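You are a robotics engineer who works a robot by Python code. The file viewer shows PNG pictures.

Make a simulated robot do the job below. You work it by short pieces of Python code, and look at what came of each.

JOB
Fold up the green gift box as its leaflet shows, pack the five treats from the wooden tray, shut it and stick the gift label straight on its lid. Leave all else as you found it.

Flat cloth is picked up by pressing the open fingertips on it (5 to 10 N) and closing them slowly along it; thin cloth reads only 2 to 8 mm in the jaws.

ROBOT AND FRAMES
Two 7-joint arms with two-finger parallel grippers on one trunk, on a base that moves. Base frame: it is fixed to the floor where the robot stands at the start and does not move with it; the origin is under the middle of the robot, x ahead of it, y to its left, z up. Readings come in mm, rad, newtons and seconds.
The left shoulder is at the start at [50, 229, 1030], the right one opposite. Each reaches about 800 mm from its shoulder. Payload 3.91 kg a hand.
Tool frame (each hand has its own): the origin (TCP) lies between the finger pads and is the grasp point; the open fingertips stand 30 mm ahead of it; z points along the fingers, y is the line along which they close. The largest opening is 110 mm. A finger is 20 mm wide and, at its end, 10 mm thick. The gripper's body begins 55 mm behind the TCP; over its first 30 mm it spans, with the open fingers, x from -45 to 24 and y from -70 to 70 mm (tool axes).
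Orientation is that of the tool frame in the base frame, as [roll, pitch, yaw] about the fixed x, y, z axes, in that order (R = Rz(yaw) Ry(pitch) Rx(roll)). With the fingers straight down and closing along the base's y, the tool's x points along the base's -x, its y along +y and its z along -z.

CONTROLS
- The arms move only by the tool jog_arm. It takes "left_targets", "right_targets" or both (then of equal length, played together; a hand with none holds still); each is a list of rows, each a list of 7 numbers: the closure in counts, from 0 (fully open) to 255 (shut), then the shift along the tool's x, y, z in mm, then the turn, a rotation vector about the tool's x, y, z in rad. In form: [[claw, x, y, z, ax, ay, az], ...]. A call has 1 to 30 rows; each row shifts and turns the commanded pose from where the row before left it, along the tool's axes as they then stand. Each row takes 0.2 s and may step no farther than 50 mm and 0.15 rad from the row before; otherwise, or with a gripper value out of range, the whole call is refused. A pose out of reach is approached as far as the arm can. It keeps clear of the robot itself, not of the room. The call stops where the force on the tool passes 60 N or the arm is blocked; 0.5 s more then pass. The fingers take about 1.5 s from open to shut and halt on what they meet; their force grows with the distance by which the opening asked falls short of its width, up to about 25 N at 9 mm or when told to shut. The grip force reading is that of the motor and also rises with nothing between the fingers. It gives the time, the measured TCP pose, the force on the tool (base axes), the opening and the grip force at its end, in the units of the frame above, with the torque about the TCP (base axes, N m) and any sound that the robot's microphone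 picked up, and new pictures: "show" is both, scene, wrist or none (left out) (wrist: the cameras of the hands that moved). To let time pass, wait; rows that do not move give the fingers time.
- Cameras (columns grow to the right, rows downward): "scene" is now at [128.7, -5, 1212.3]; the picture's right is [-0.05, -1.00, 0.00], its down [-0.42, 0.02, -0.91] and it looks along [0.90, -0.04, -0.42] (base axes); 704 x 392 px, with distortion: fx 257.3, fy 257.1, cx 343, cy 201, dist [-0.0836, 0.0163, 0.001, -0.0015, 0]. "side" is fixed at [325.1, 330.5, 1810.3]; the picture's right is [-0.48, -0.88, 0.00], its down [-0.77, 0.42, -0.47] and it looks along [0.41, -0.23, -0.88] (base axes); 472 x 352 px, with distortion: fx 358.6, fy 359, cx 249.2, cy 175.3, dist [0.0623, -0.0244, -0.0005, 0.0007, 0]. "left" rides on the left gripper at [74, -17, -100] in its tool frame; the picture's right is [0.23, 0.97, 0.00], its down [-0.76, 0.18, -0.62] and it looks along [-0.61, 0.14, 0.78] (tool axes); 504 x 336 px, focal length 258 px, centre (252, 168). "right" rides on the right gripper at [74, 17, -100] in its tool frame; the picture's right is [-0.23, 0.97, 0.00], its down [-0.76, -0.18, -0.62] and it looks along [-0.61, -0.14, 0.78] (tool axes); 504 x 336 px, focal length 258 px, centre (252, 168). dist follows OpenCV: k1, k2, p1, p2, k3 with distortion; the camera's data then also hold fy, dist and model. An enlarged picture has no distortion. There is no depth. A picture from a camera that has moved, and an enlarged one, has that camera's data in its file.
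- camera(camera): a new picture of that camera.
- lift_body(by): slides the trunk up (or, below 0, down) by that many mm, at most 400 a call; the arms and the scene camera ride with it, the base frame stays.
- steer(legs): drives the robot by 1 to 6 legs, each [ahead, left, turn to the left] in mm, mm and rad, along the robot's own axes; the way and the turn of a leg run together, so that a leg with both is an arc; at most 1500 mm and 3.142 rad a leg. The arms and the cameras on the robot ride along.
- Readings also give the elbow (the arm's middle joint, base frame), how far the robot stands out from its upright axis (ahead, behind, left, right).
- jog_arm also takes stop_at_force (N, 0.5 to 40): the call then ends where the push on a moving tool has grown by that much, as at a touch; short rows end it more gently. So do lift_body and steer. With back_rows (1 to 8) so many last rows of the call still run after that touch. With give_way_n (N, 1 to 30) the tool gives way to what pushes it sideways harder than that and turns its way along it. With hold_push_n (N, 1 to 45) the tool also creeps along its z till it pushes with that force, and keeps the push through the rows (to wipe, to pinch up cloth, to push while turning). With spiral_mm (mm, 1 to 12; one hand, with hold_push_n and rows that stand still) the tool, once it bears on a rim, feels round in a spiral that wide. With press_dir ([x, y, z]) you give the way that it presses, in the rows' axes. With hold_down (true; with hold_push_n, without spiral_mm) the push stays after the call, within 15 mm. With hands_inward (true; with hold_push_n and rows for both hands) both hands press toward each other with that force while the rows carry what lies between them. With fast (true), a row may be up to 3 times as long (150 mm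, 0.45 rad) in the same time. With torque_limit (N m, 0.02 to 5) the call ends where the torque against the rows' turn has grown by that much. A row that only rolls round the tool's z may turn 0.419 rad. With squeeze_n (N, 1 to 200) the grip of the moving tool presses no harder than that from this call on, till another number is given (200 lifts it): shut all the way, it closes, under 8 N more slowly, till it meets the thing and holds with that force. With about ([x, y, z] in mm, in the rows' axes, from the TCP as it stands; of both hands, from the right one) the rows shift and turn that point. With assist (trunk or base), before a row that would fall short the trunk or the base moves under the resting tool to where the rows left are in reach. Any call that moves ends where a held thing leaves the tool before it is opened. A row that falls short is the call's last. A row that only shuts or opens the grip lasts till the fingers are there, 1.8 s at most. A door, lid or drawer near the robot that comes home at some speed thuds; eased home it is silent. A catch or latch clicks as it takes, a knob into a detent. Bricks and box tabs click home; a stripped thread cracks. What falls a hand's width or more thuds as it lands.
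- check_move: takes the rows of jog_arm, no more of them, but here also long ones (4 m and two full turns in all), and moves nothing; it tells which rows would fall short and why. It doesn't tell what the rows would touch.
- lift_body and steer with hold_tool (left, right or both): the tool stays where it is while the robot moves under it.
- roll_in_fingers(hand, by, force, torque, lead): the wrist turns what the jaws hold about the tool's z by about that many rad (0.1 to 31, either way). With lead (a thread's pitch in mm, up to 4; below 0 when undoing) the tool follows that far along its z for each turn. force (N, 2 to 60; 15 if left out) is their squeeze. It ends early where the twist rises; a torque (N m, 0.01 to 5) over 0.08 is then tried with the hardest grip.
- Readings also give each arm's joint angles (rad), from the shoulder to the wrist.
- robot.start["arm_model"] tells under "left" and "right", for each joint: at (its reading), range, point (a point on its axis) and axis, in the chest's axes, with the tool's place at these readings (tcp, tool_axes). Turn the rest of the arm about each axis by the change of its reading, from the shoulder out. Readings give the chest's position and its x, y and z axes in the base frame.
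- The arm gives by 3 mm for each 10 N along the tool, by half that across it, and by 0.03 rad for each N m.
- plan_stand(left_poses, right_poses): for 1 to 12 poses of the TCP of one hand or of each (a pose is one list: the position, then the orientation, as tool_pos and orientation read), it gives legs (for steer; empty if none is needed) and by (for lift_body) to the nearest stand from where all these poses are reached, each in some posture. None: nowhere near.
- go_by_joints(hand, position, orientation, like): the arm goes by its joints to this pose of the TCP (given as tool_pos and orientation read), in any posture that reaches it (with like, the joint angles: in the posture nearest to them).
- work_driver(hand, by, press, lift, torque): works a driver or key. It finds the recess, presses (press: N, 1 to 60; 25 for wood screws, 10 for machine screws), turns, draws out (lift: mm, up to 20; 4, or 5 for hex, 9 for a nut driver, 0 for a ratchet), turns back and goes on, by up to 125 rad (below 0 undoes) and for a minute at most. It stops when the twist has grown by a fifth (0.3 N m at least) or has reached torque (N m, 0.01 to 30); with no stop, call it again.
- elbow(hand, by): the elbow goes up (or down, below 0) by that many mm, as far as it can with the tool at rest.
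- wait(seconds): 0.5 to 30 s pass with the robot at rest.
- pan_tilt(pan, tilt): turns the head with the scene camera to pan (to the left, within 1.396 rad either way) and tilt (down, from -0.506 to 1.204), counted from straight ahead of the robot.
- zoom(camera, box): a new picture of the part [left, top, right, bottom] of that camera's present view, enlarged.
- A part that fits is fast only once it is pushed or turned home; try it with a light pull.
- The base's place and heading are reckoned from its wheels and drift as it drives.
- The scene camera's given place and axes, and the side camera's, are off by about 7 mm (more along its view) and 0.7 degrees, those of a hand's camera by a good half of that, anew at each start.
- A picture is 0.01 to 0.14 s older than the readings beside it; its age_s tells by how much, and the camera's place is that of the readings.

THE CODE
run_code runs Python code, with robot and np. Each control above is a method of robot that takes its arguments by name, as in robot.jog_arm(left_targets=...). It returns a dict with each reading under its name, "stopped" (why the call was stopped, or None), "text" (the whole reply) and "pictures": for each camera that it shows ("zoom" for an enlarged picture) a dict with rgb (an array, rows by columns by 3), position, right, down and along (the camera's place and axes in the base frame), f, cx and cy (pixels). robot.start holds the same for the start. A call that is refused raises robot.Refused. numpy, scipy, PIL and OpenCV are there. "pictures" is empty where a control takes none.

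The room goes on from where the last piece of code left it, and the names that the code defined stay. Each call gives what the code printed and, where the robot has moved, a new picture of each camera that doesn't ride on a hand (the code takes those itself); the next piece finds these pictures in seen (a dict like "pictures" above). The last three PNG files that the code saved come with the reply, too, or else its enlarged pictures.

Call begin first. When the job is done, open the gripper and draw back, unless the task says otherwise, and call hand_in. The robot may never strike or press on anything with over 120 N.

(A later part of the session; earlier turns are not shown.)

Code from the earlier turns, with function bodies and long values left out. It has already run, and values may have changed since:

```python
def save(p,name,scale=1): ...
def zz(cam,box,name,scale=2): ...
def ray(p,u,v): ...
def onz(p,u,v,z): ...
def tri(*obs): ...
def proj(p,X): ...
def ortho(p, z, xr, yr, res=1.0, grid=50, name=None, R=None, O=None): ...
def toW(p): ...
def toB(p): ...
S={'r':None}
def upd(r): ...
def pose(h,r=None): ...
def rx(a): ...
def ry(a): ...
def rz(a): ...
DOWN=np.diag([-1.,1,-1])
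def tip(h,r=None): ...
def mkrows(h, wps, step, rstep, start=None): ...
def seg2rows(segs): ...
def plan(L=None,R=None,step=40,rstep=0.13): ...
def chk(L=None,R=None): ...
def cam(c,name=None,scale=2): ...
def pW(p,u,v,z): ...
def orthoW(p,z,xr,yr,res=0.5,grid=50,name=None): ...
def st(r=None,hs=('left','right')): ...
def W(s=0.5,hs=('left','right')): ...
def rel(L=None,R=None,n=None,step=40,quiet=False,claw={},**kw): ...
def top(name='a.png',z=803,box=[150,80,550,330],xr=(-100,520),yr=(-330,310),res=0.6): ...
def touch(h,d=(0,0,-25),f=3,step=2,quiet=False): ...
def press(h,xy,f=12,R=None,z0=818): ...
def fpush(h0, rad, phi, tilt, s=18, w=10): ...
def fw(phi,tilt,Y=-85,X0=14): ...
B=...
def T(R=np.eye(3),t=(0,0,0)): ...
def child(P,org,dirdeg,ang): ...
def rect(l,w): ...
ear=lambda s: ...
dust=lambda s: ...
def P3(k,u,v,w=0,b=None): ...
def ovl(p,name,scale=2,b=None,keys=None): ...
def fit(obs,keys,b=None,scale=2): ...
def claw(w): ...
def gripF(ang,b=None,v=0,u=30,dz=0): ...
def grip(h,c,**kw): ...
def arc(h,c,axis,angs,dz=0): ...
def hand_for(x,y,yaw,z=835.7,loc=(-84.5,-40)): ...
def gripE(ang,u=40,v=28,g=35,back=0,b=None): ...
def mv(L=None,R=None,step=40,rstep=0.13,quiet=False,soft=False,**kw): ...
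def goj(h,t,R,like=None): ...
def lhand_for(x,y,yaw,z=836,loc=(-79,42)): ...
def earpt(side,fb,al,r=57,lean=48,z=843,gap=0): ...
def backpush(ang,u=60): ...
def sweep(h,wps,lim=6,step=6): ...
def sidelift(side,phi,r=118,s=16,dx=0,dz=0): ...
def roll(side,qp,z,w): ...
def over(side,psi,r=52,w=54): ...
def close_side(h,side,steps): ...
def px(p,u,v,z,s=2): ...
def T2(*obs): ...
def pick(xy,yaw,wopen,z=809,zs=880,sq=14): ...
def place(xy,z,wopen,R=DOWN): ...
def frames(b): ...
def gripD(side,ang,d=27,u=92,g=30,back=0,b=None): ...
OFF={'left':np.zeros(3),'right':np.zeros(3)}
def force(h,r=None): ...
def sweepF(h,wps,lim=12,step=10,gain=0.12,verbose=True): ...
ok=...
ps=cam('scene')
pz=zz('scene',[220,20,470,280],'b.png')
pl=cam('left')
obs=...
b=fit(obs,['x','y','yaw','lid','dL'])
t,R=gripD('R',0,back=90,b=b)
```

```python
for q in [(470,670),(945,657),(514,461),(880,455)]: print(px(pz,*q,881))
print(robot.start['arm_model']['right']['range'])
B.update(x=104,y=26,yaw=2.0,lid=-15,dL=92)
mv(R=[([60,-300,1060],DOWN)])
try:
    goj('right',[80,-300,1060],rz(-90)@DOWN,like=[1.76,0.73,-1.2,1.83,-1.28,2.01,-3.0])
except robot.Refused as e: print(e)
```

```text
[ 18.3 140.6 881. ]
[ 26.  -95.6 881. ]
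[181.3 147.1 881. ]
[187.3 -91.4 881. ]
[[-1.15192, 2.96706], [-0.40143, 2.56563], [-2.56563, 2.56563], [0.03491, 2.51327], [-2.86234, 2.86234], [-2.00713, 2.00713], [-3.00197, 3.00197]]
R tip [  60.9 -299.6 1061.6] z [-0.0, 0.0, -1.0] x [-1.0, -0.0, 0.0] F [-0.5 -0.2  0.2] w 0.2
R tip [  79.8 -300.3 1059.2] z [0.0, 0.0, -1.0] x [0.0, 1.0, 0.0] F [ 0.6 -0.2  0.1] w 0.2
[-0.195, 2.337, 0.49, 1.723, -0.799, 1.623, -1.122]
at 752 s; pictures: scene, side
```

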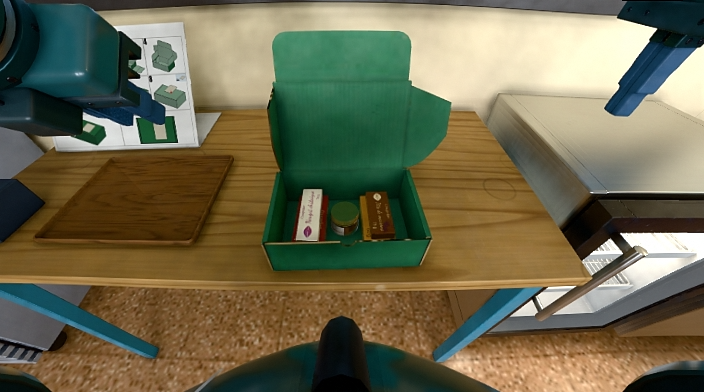

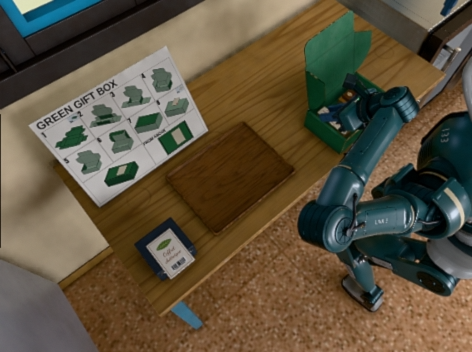

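```python
B.update(x=103.5,y=25.5,yaw=1.7)
print(toW(S['r']['right_elbow']) if 'right_elbow' in S['r'] else list(S['r'].keys()))
mv(L=[([60,330,1050],rz(90)@DOWN)])
print(S['r']['left_joint angles'])
path=[(gripD('R',0,back=90)),gripD('R',0),gripD('R',45),gripD('R',90),gripD('R',115),gripD('R',140)]
chk(R=path)
```

```text
[-196.  -416.8 1245.6]
L tip [  61.1  329.7 1048.9] z [-0.0, -0.01, -1.0] x [-0.0, -1.0, 0.01] F [ 0.8  0.  -1. ] w 24.5
[2.386, 1.073, -1.796, 1.836, -1.049, 1.939, -0.752]
right hand would fall short: row 6, 7 (row 6: joint 1, 2 at its end (1 is at the shoulder); short by 17.0 mm and 0.279 rad; another posture of the arm reaches the last pose; with assist the robot looks for a place from which the rows are in reach)
at 755 s; pictures: scene, side
```

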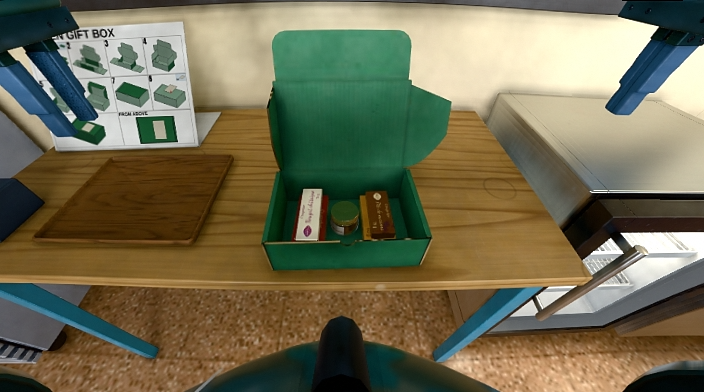

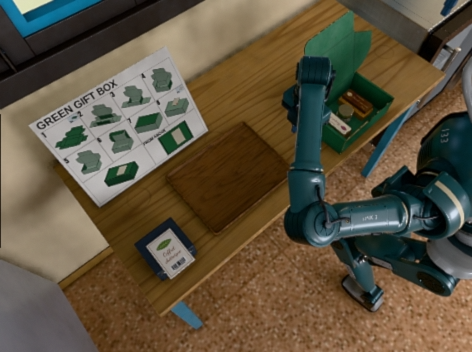

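```python
try:
    goj('right',[61,-272,1050],rz(-90)@DOWN,like=[2.386,1.073,-1.796,1.836,-1.049,1.939,-0.752])
except robot.Refused as e: print(e)
print(toW(S['r']['right_elbow']))
chk(R=path)
```

```text
R tip [  60.8 -271.8 1050.1] z [-0.0, -0.0, -1.0] x [-0.0, 1.0, -0.0] F [0.5 1.1 0.8] w 0.2
[2.44, 1.061, -1.866, 1.836, -1.037, 1.916, -0.766]
[-141.7 -463.  1157. ]
every row is in reach
at 761 s; pictures: scene, side
```

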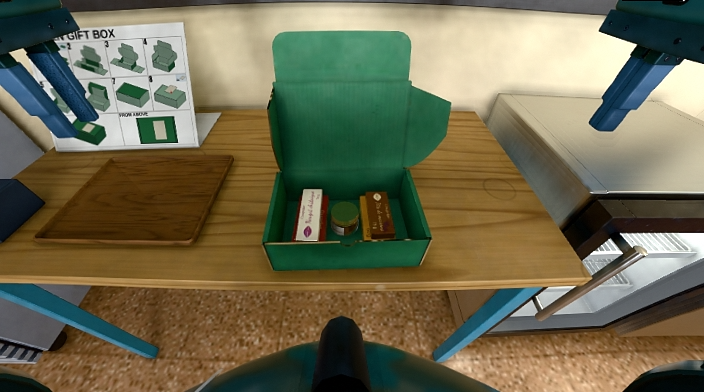

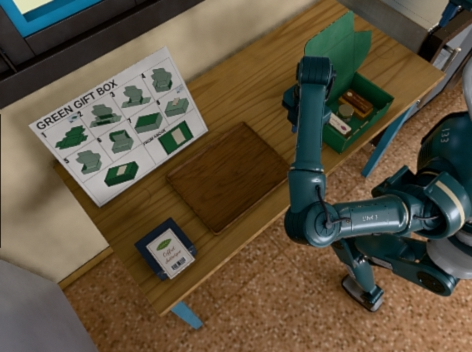

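```python
t,R=gripD('R',0,back=90)
mv(R=[(t,R,claw(50))])
pr=cam('right'); ovl(pr,'a.png',keys=['lid','tuck','dL','dR','F','Bk']); save(pr,'b.png',2)
```

```text
R tip [ 230.1 -185.7 1012.1] z [-0.17, 0.86, -0.48] x [0.22, 0.51, 0.83] F [ 0.6 -0.1 -0.6] w 50.4
at 763 s; pictures: scene, side, a.png, b.png
```

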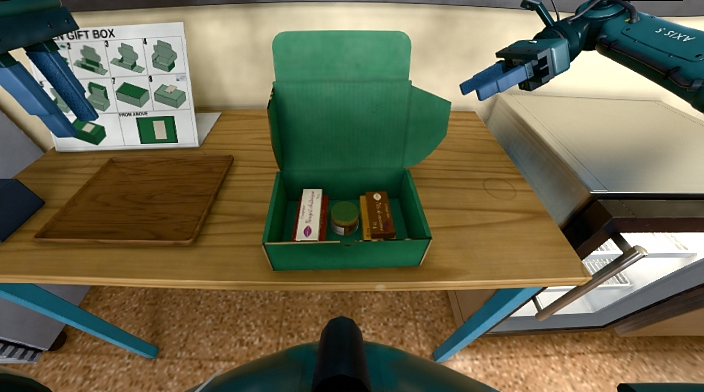

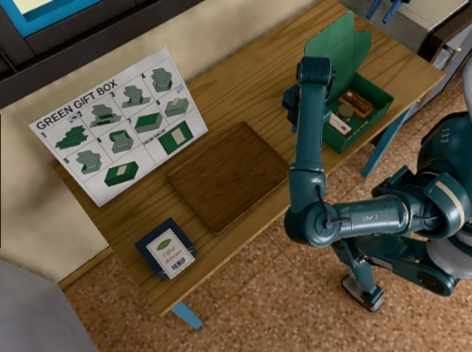

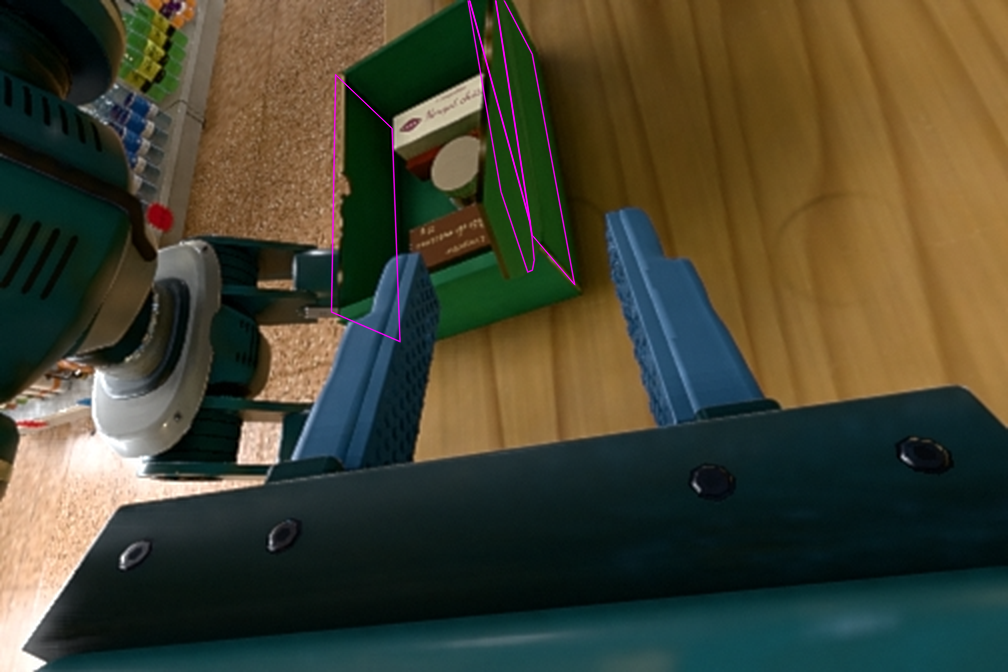

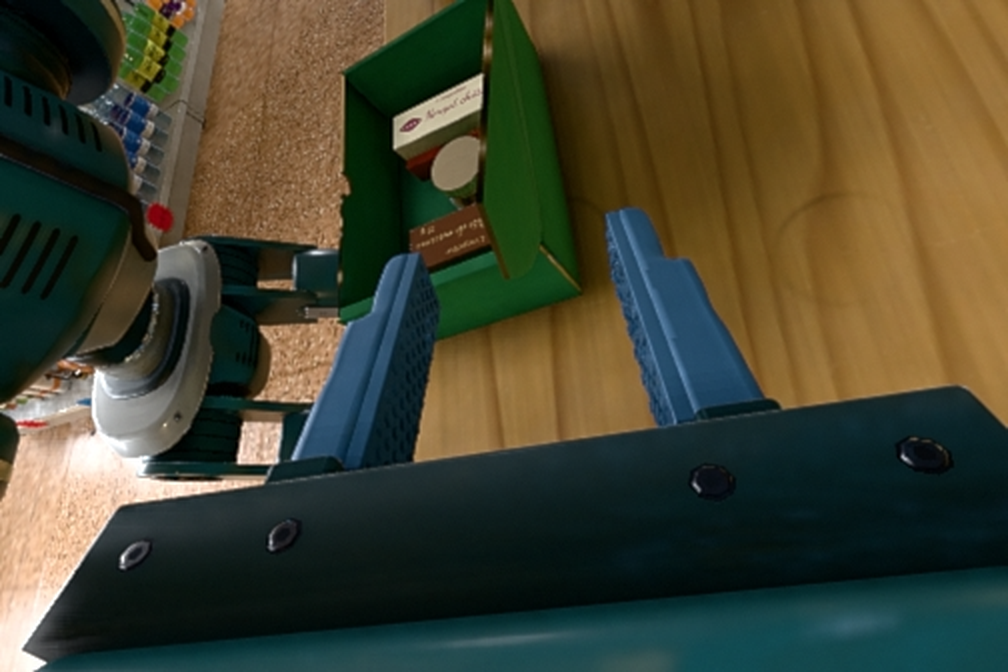

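```python
obs=[(pr,'F',(79,119),(340,321)),(pr,'F',(79,-119),(345,73)),(pr,'Bk',(0,-119),(578,290)),(pr,'Bk',(79,-119),(542,246)),(pr,'dR',(71,68),(508,278)),(pr,'dR',(71,126),(481,207)),(pr,'dR',(0,149),(485,75))]
b=fit(obs,['x','y','yaw','lid','dR'])
ovl(pr,'a.png',b=b,keys=['lid','tuck','dL','dR','F','Bk'])
```

```text
{'x': 111.9, 'y': 15.3, 'yaw': -0.6, 'lid': -14.5, 'dR': 6.9} res mm [ -5.   -1.8   0.2  -0.2   2.6   6.8  -1.4   3.7   1.9  10.5  -0.6   8.2  -4.2 -25.6]
at 763 s; pictures: a.png
```

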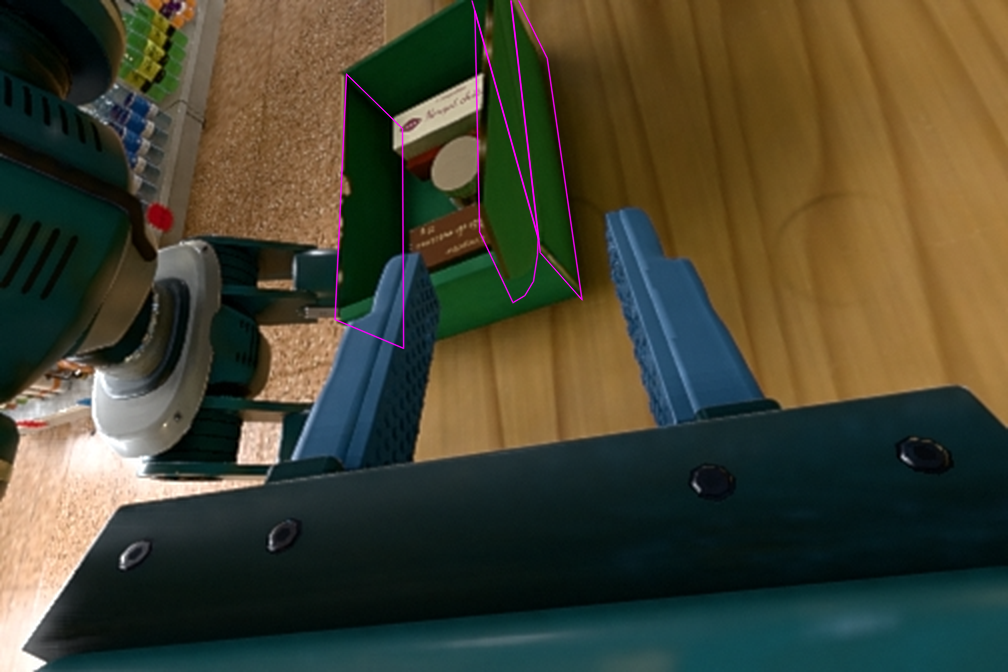

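```python
b=fit(obs[:-1],['x','y','lid','dR'])
B.update(x=105,y=24.5,lid=-15,dR=6)
t,R=gripD('R',6,back=60)
t2,R2=gripD('R',6,back=0)
mv(R=[(t,R,claw(40)),(t2,R2,claw(34))],step=20)
pr=cam('right'); ovl(pr,'a.png',keys=['lid','tuck','dL','dR','F','Bk']); zz('right',[170,40,340,200],'b.png')
```

```text
{'x': 111.0, 'y': 18.1, 'lid': -17.3, 'dR': 15.3} res mm [-2.  -2.4 -4.9  3.1  5.3  0.3  1.4 -2.8 -0.2  2.2  0.1 -1.3]
R tip [ 210.4 -108.8  969.7] z [-0.07, 0.86, -0.51] x [0.27, 0.51, 0.82] F [ 0.1  0.6 -0.2] w 34.1
at 765 s; pictures: scene, side, a.png, b.png
```

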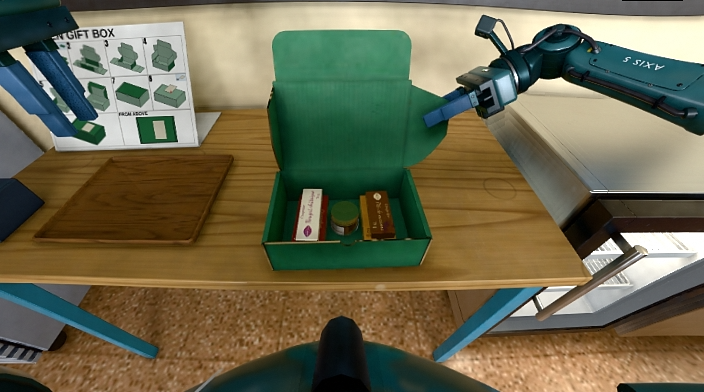

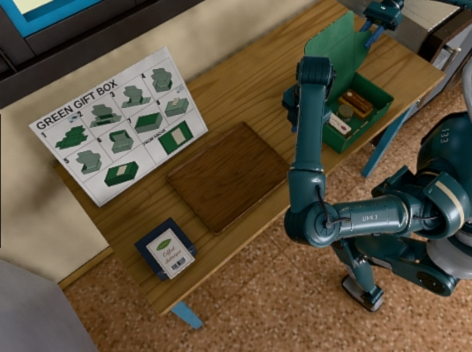

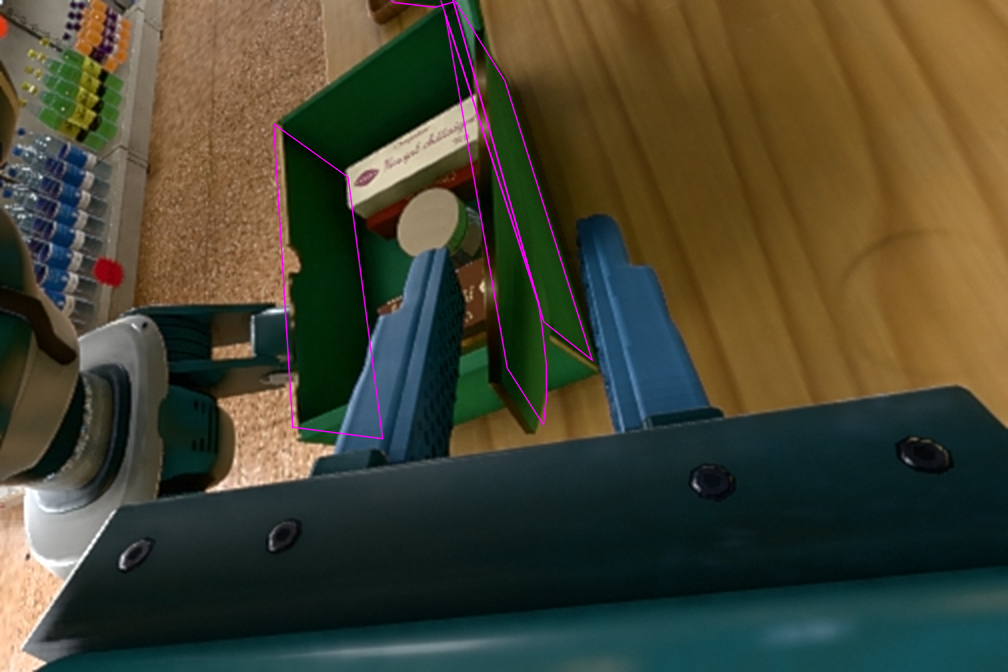

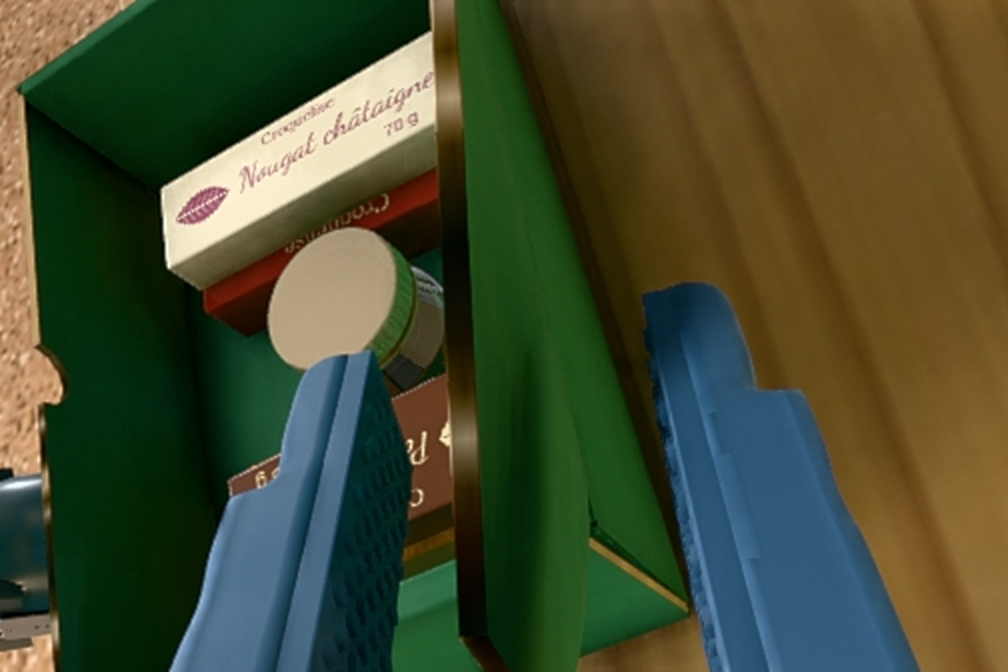

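```python
B.update(x=106,y=24,lid=-15.5,dR=11)
mv(R=[gripD('R',11)],quiet=True)
grip('right',255); W(0.5,('right',))
OFF['right']=np.zeros(3)
ok=sweepF('right',[[gripD('R',a-6),gripD('R',a)] for a in (23,36,50,64,78,90)])
ps=cam('scene'); b=dict(B); b['dR']=90; ovl(ps,'a.png',b=b,keys=['lid','tuck','dL','dR','F','Bk'])
pr=cam('right'); ovl(pr,'b.png',b=b,keys=['lid','tuck','dL','dR','F','Bk'])
```

```text
R tip [ 214.2 -109.8  971.1] z [-0.01, 0.85, -0.52] x [0.33, 0.5, 0.8] F [-1.  -0.5  2. ] w 2.5
[ 209.2 -109.4  973.4] F [ 0.3 -0.8  5.4] off [0.  0.  0.2] w 2.5 []
[ 201.4 -105.3  975.1] F [ 2.8 -2.   5.7] off [0.  0.  0.9] w 2.5 []
[ 198.3 -100.5  975.8] F [ 1.8 -3.6  4.5] off [ 0.3 -0.2  1.6] w 2.5 []
[194.7 -96.9 975.2] F [ 2.2 -1.8  3.4] off [ 0.6 -0.7  2.1] w 2.5 []
[191.1 -87.9 978.8] F [ 0.1 -0.6 -1. ] off [ 0.8 -0.9  2.5] w 2.5 []
[191.2 -84.2 977.9] F [ 0.  -1.2 -2. ] off [ 0.8 -0.9  2.5] w 2.5 []
at 772 s; pictures: scene, side, a.png, b.png
```

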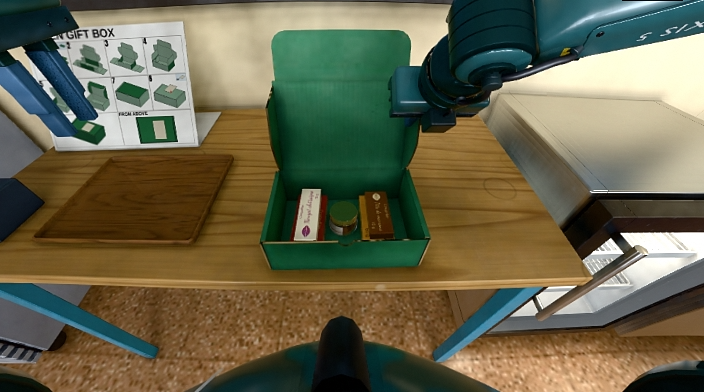

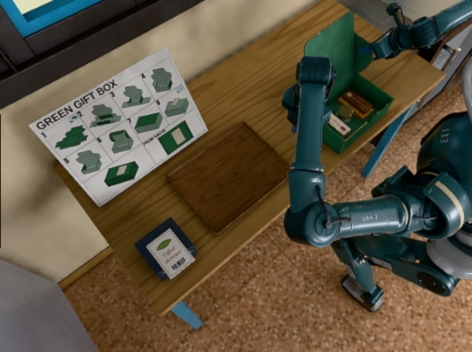

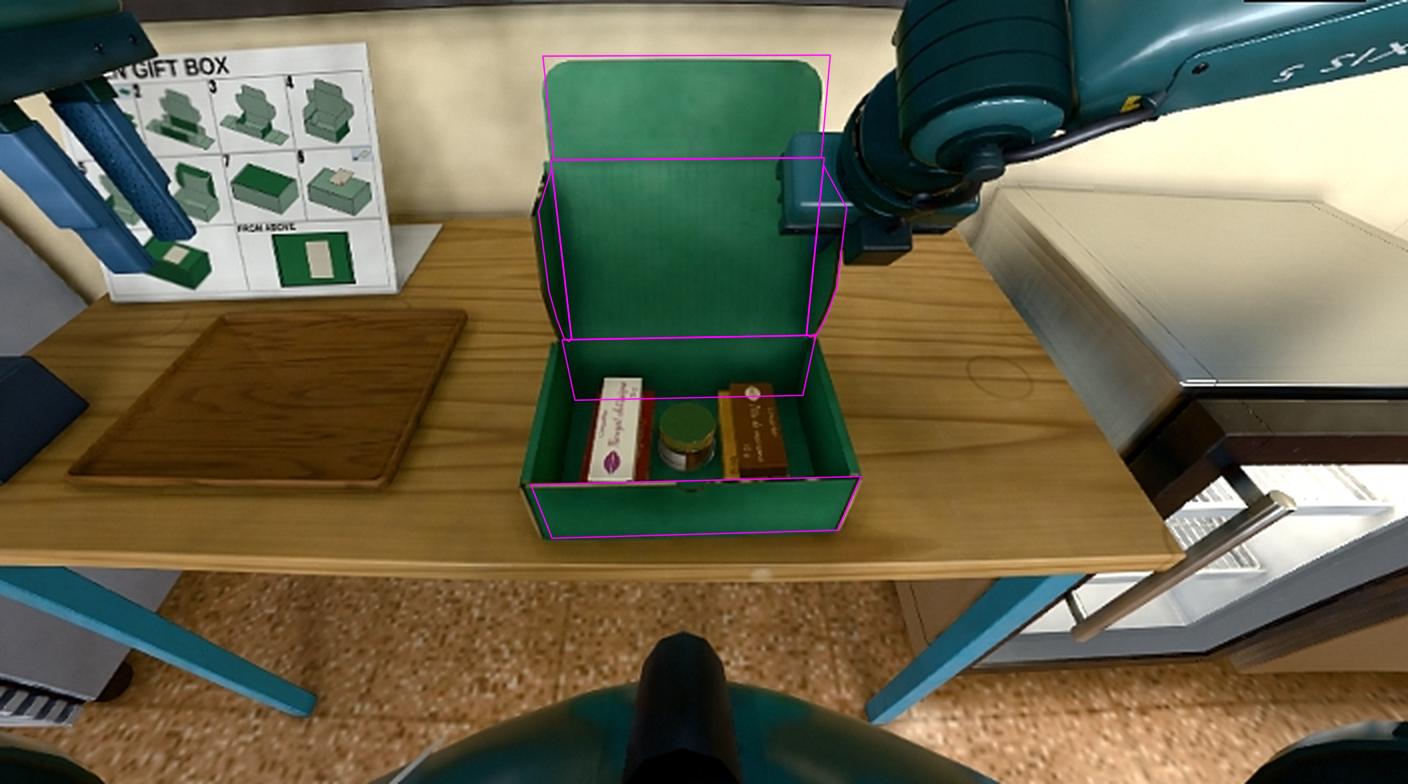

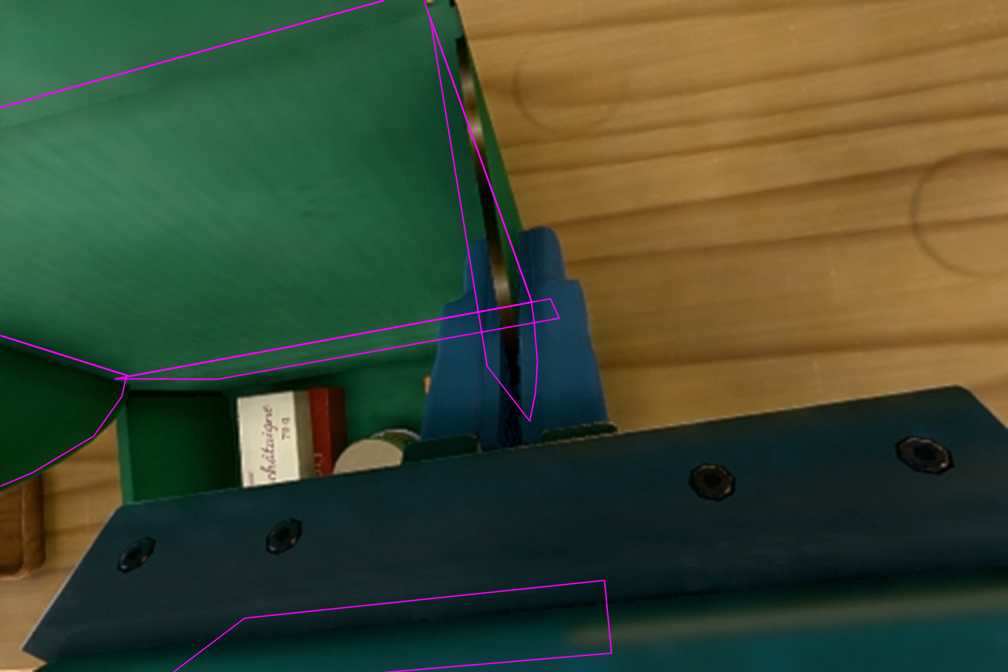

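```python
OFF['right'][2]-=0.7
ok=sweepF('right',[[gripD('R',a-6),gripD('R',a)] for a in (102,114,126,134,141)])
ps=cam('scene'); b=dict(B); b['dR']=141; ovl(ps,'a.png',b=b,keys=['lid','tuck','dL','dR','F','Bk'])
if ok:
    ok=sweepF('right',[[gripD('R',a+6),gripD('R',a)] for a in (129,117,105,94)])
    grip('right',claw(24)); W(0.5,('right',))
    t,R=gripD('R',94,back=90)
    mv(R=[(t+OFF['right'],R)],step=25)
    B['dR']=93
    pr=cam('right'); ovl(pr,'b.png',keys=['lid','tuck','dL','dR','F','Bk'])
    mv(R=[([70,-200,1070],R),([80,-270,1060],rz(-90)@DOWN)],step=30)
    pz=zz('scene',[220,20,470,280],'c.png')
```

```text
[192.9 -79.8 977.3] F [-0.5 -0.8  0.3] off [ 0.8 -0.9  1.6] w 2.5 []
[193.5 -73.1 976.1] F [ 0.4  0.5 -1.4] off [ 0.8 -0.9  1.6] w 2.5 []
[196.  -68.3 976. ] F [-0.3  0.4 -3.5] off [ 0.8 -0.9  1.6] w 2.5 []
[198.6 -66.2 976. ] F [ 0.1 -1.  -0.8] off [ 0.8 -0.9  1.2] w 2.5 []
[200.1 -63.5 973.9] F [ 0.5 -0.  -1.2] off [ 0.8 -0.9  1.2] w 2.5 []
[196.2 -67.1 976.8] F [-1.1  0.6 -4. ] off [ 0.8 -0.9  1.2] w 2.5 []
[194.8 -72.1 976.4] F [-0.5 -0.1 -2.6] off [ 0.8 -0.9  0.7] w 2.5 []
[192.7 -77.9 976.9] F [ 0.7 -0.2  0.3] off [ 0.8 -0.9  0.4] w 2.5 []
[191.4 -82.6 978.5] F [ 0.4 -2.4  0.5] off [ 0.8 -0.9  0.4] w 2.5 []
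R tip [191.4 -82.6 978.5] z [0.69, -0.05, -0.72] x [0.72, -0.02, 0.69] F [0.3 0.3 0.6] w 24.4
R tip [ 130.1  -78.6 1041. ] z [0.68, -0.03, -0.73] x [0.73, -0.01, 0.68] F [-0.1  0.3  0.1] w 24.4
R tip [  80.2 -269.6 1059.2] z [-0.0, 0.01, -1.0] x [-0.0, 1.0, 0.01] F [ 0.2 -0.7 -0.1] w 24.4
at 787 s; pictures: scene, side, a.png, b.png, c.png
```

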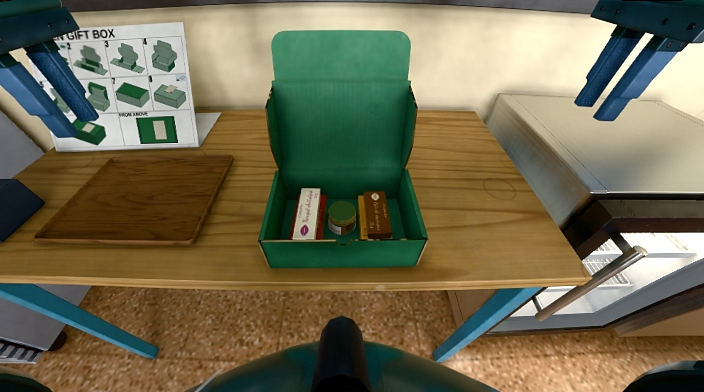

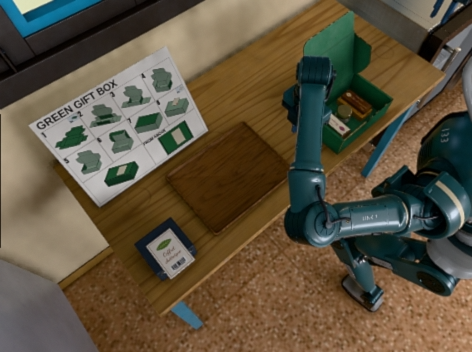

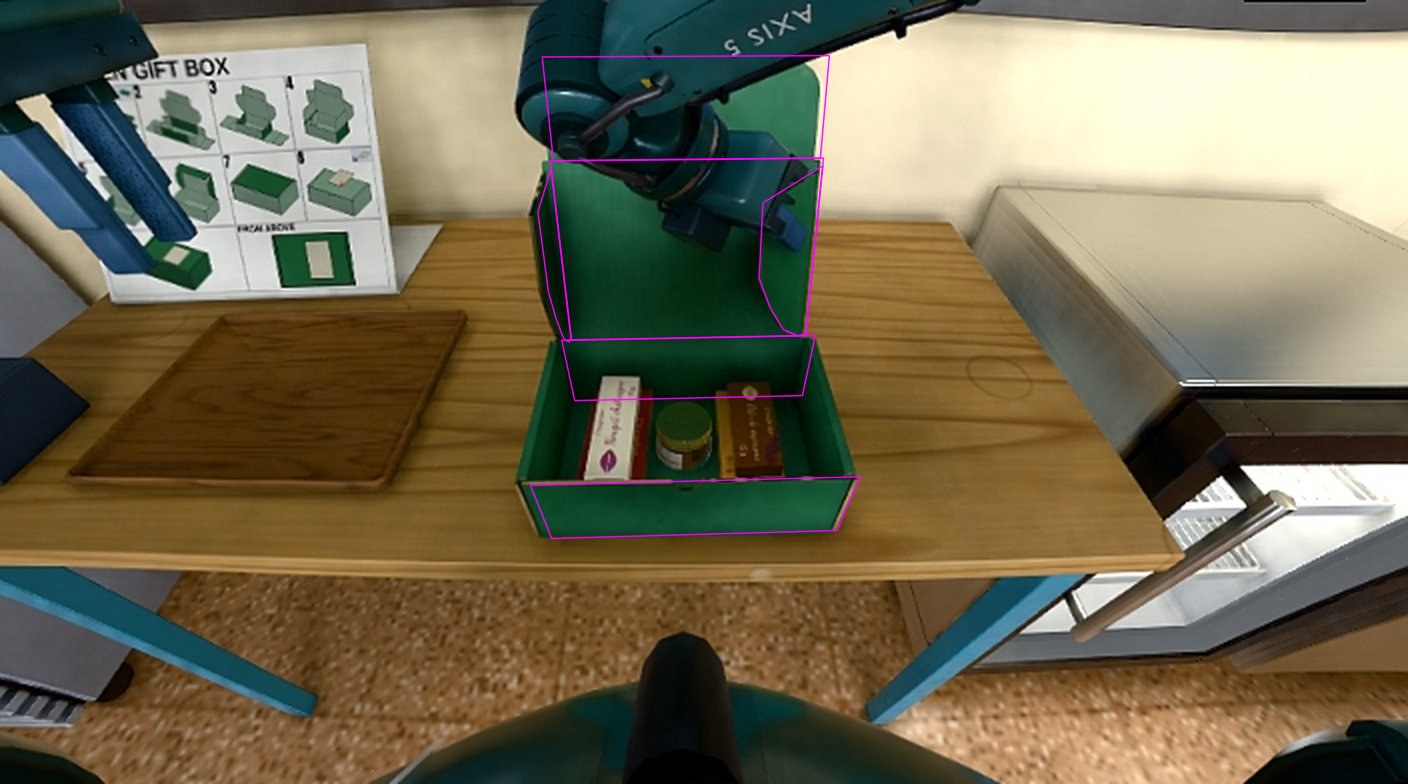

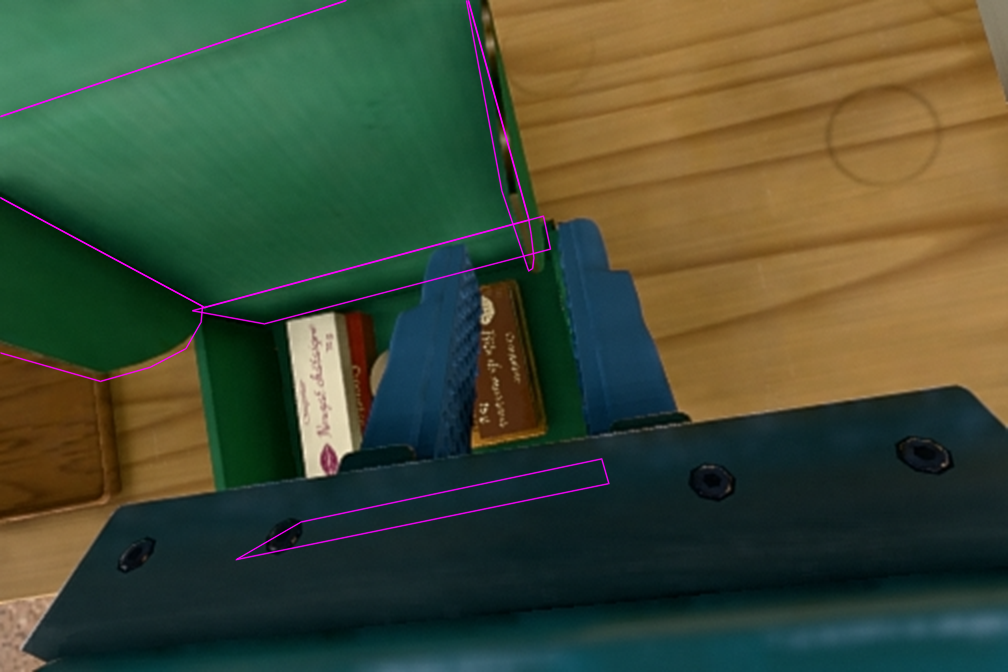

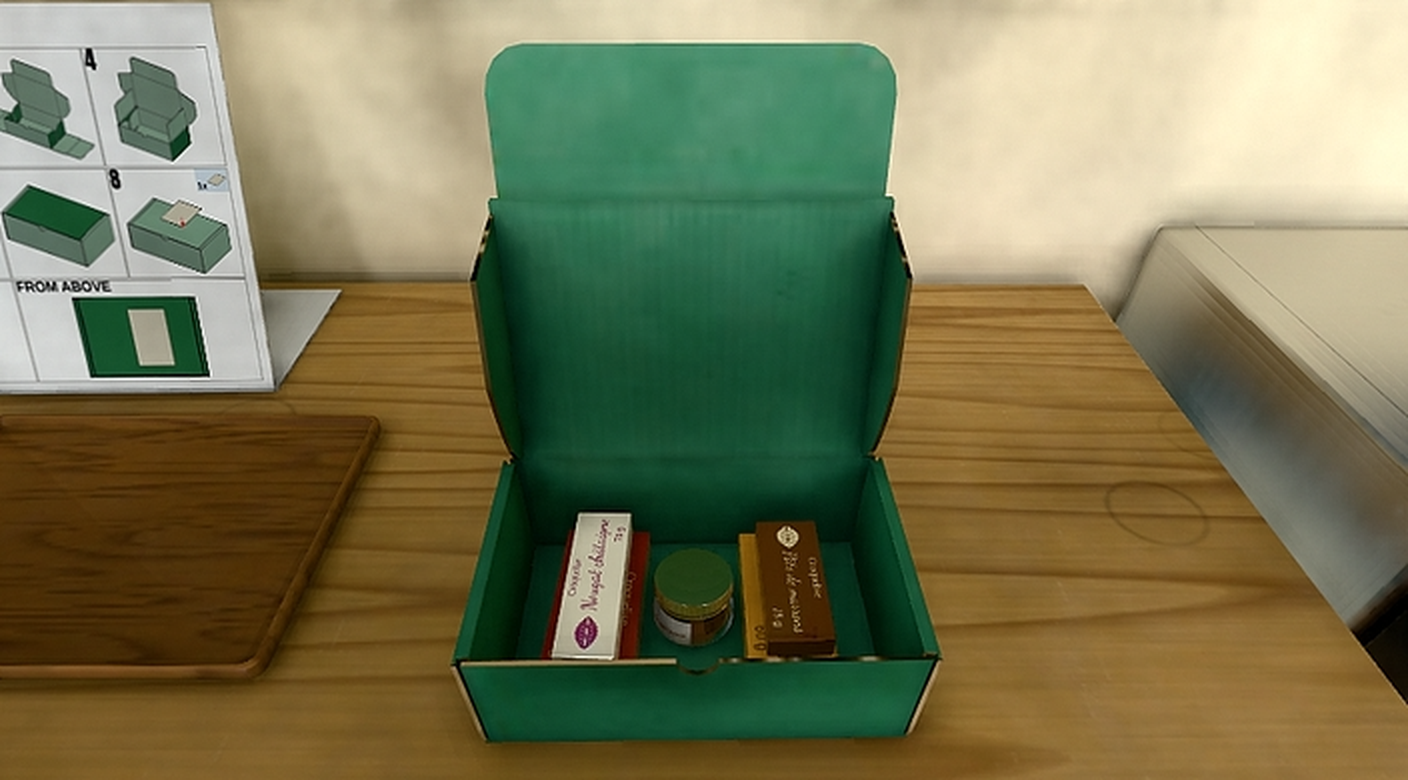

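```python
for q in [(459,662),(934,657),(511,461),(876,458)]: print(px(pz,*q,881))
obs=[(pz,'F',(79,-119),(459,662)),(pz,'F',(79,119),(934,657)),(pz,'Bk',(79,119),(511,460)),(pz,'Bk',(79,-119),(876,458)),
(pz,'lid',(153,111.5),(490,198)),(pz,'lid',(153,-111.5),(894,197)),(pz,'dR',(71,126),(909,279)),(pz,'dL',(71,-126),(475,279))]
b=fit(obs,['x','y','yaw','lid','dL','dR'])
print(P3('dL',71,-126,b=b),P3('dR',71,126,b=b))
# width between flap corners from ray geometry at the model's X
for q,k,v in (((475,279),'dL',-126),((909,279),'dR',126)):
    X=P3(k,71,v,b=b); print(px(pz,*q,X[2]))
```

```text
[ 24.2 147.8 881. ]
[ 27.1 -90.7 881. ]
[183.3 149.7 881. ]
[186.3 -88.9 881. ]
{'x': 106.7, 'y': 29.6, 'yaw': 0.6, 'lid': -13.5, 'dL': 93.3, 'dR': 94.3} res mm [ 0.1  0.4 -0.5  0.8  1.  -1.2 -1.  -1.6 -0.6  2.   0.9  1.5  0.  -1.2  0.   0. ]
[ 149.9  136.  1020.2] [ 152.2  -74.6 1020.2]
[ 149.9  136.  1020.2]
[ 149.9  -74.1 1020.2]
at 787 s; pictures: none, as the robot has not moved
```

```python
B.update(x=105.5,y=29,yaw=0.6,lid=-14.5,dL=93.3,dR=94,LL=153)
def gripT(lid,tk,r=44,ov=20,back=0,s=-1,b=None):
    bb=dict(b or B); bb['lid']=lid; bb['tuck']=tk; M=frames(bb)['tuck']
    er=M[:3,0]; ev=M[:3,1]
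    z=ev; x=s*er
    return M[:3,3]+r*er+(-107.5+ov-back)*ev, np.c_[x,np.cross(z,x),z]
for s in (-1,1):
    t0,R0=gripT(-14.5,0,back=70,s=s); print(t0,R0.round(2).tolist())
    tu,Ru=gripT(-14.5,0,back=70,s=1)
    pre=[(tu,Ru)]
    if s==-1: pre+=[(tu,ry(a)@Ru) for a in (60,120,180)]
    chk(R=pre+[gripT(-14.5,0,s=s),gripT(-14.5,45,s=s),gripT(0,70,s=s),gripT(30,88,s=s),gripT(58,88,s=s)])
```

```text
[ 241.2 -127.1 1070.3] [[-0.27, -0.96, -0.01], [-0.0, -0.01, 1.0], [-0.96, 0.27, 0.0]]
every row is in reach
[ 241.2 -127.1 1070.3] [[0.27, 0.96, -0.01], [0.0, 0.01, 1.0], [0.96, -0.27, 0.0]]
right hand would fall short: row 7 (row 7: joint 7 at its end (1 is at the shoulder); short by 33.0 mm and 0.209 rad; another posture of the arm reaches the last pose; with assist the robot looks for a place from which the rows are in reach)
at 787 s; pictures: scene, side
```

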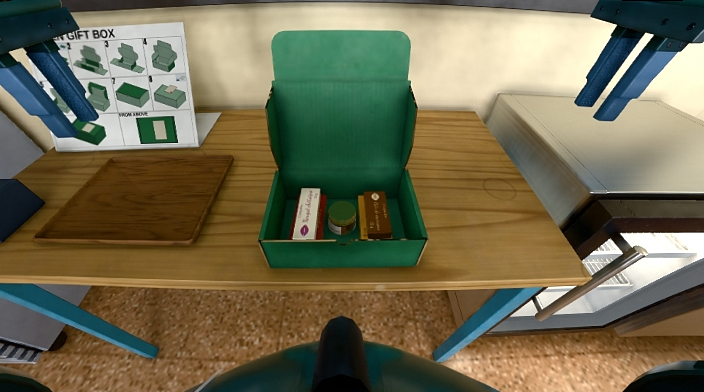

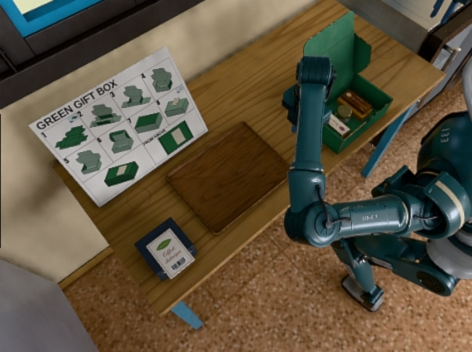

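```python
tu,Ru=gripT(-14.5,0,back=80,s=1)
mv(R=[(tu,Ru,claw(50))]+[(tu,ry(a)@Ru) for a in (60,120)]+[gripT(-14.5,0,back=70)],rstep=0.14)
print(S['r']['right_joint angles'],toW(S['r']['right_elbow']))
pr=cam('right'); ovl(pr,'a.png',keys=['lid','tuck','dL','dR','F','Bk']); save(pr,'b.png',2)
```

```text
R tip [ 242.6 -129.1 1070.2] z [-0.01, 1.0, -0.01] x [-0.27, -0.01, -0.96] F [-0.6 -0.5  1.1] w 50.2
[1.986, 0.813, -2.166, 1.215, 0.401, 1.295, 1.677] [ -46.4 -416.3 1109.4]
at 795 s; pictures: scene, side, a.png, b.png
```

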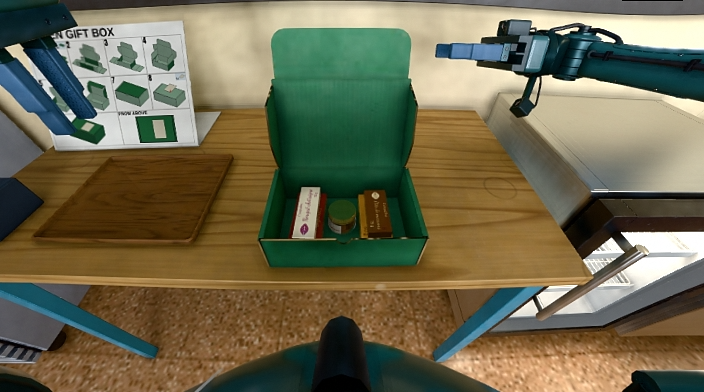

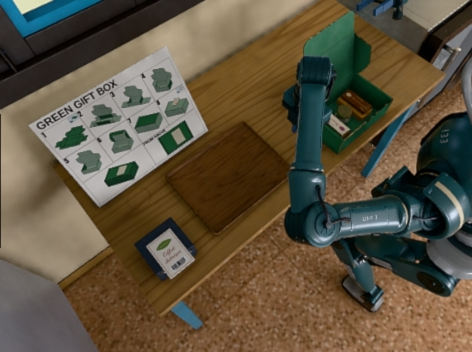

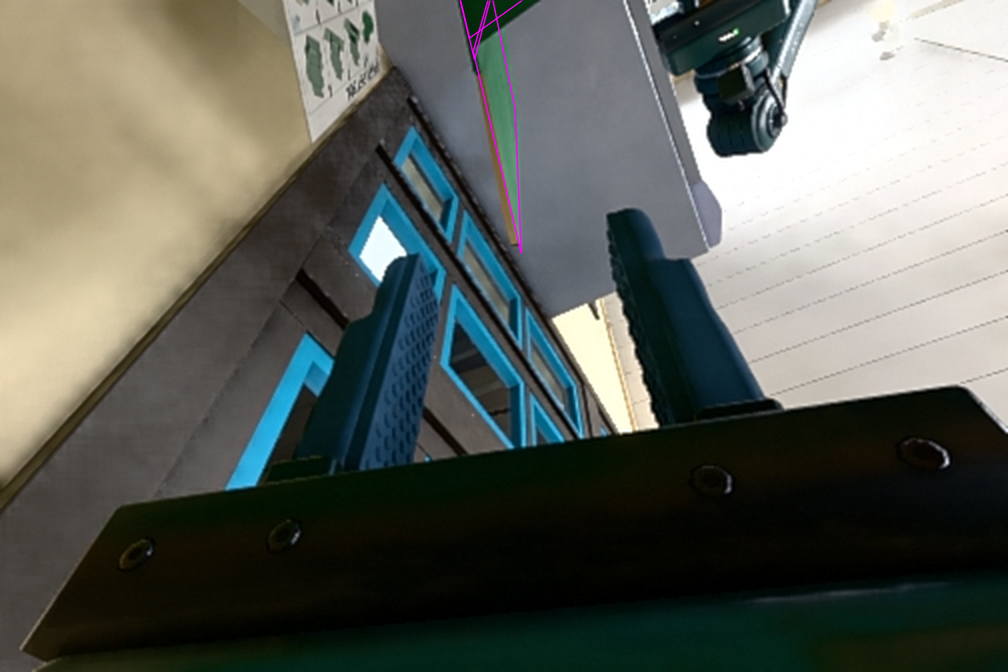

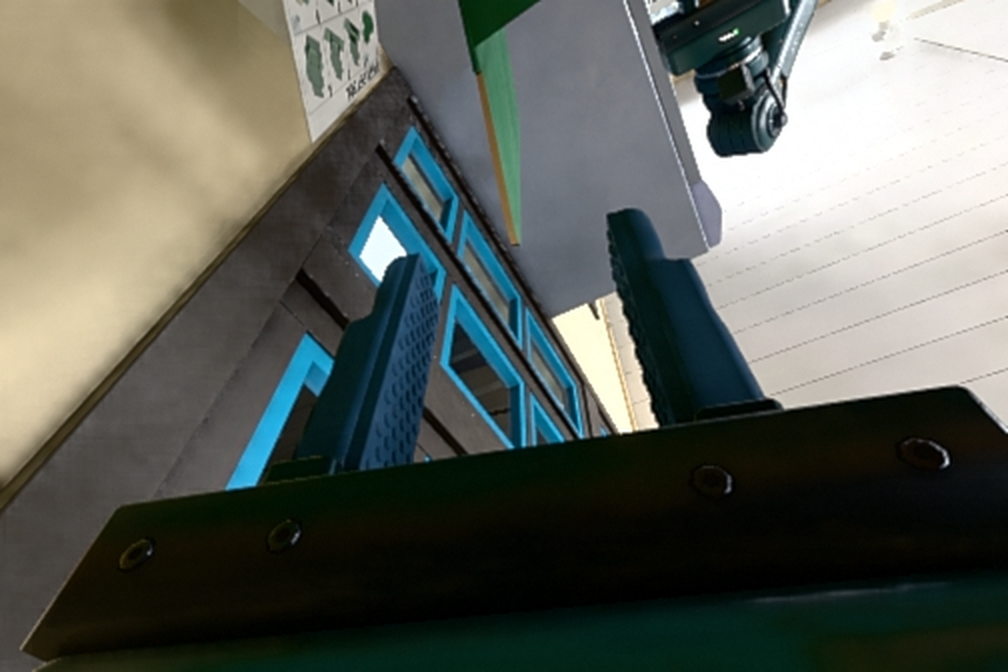

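```python
B['LL']=154.5
mv(R=[gripT(-14.5,0,ov=21)+(claw(30),)],step=20)
pr=cam('right','a.png')
grip('right',255); W(0.5,('right',))
OFF['right']=np.zeros(3)
ok=sweepF('right',[[gripT(-14.5,a-6,ov=21),gripT(-14.5,a,ov=21)] for a in (12,24,36,48,60)],lim=10)
b=dict(B); b['tuck']=60
pr=cam('right'); ovl(pr,'b.png',b=b,keys=['lid','tuck','dL','dR','F','Bk'])
ps=cam('scene'); ovl(ps,'c.png',b=b,keys=['lid','tuck','dL','dR','F','Bk'])
```

```text
R tip [ 242.   -56.2 1071.8] z [-0.01, 1.0, -0.0] x [-0.27, -0.0, -0.96] F [-0.6 -0.1  0.5] w 30.3
R tip [ 241.8  -56.1 1071.8] z [-0.01, 1.0, -0.0] x [-0.27, -0.0, -0.96] F [-0.8  1.   0.3] w 1.9
[ 230.6  -54.9 1073.2] F [-1.4 -0.1  1.4] off [0. 0. 0.] w 1.9 []
[ 222.7  -56.5 1074. ] F [-1.4  1.4  1.9] off [0. 0. 0.] w 2.2 []
[ 213.4  -56.3 1071.9] F [-1.1 -0.4  5. ] off [0.  0.  0.2] w 2.2 []
[ 205.9  -56.  1066.8] F [-0.8  0.6  4.4] off [0.  0.  0.8] w 1.9 []
[ 197.8  -56.3 1061.5] F [-1.6  0.9  2.8] off [0.  0.  1.4] w 1.9 []
at 801 s; pictures: scene, side, a.png, b.png, c.png
```

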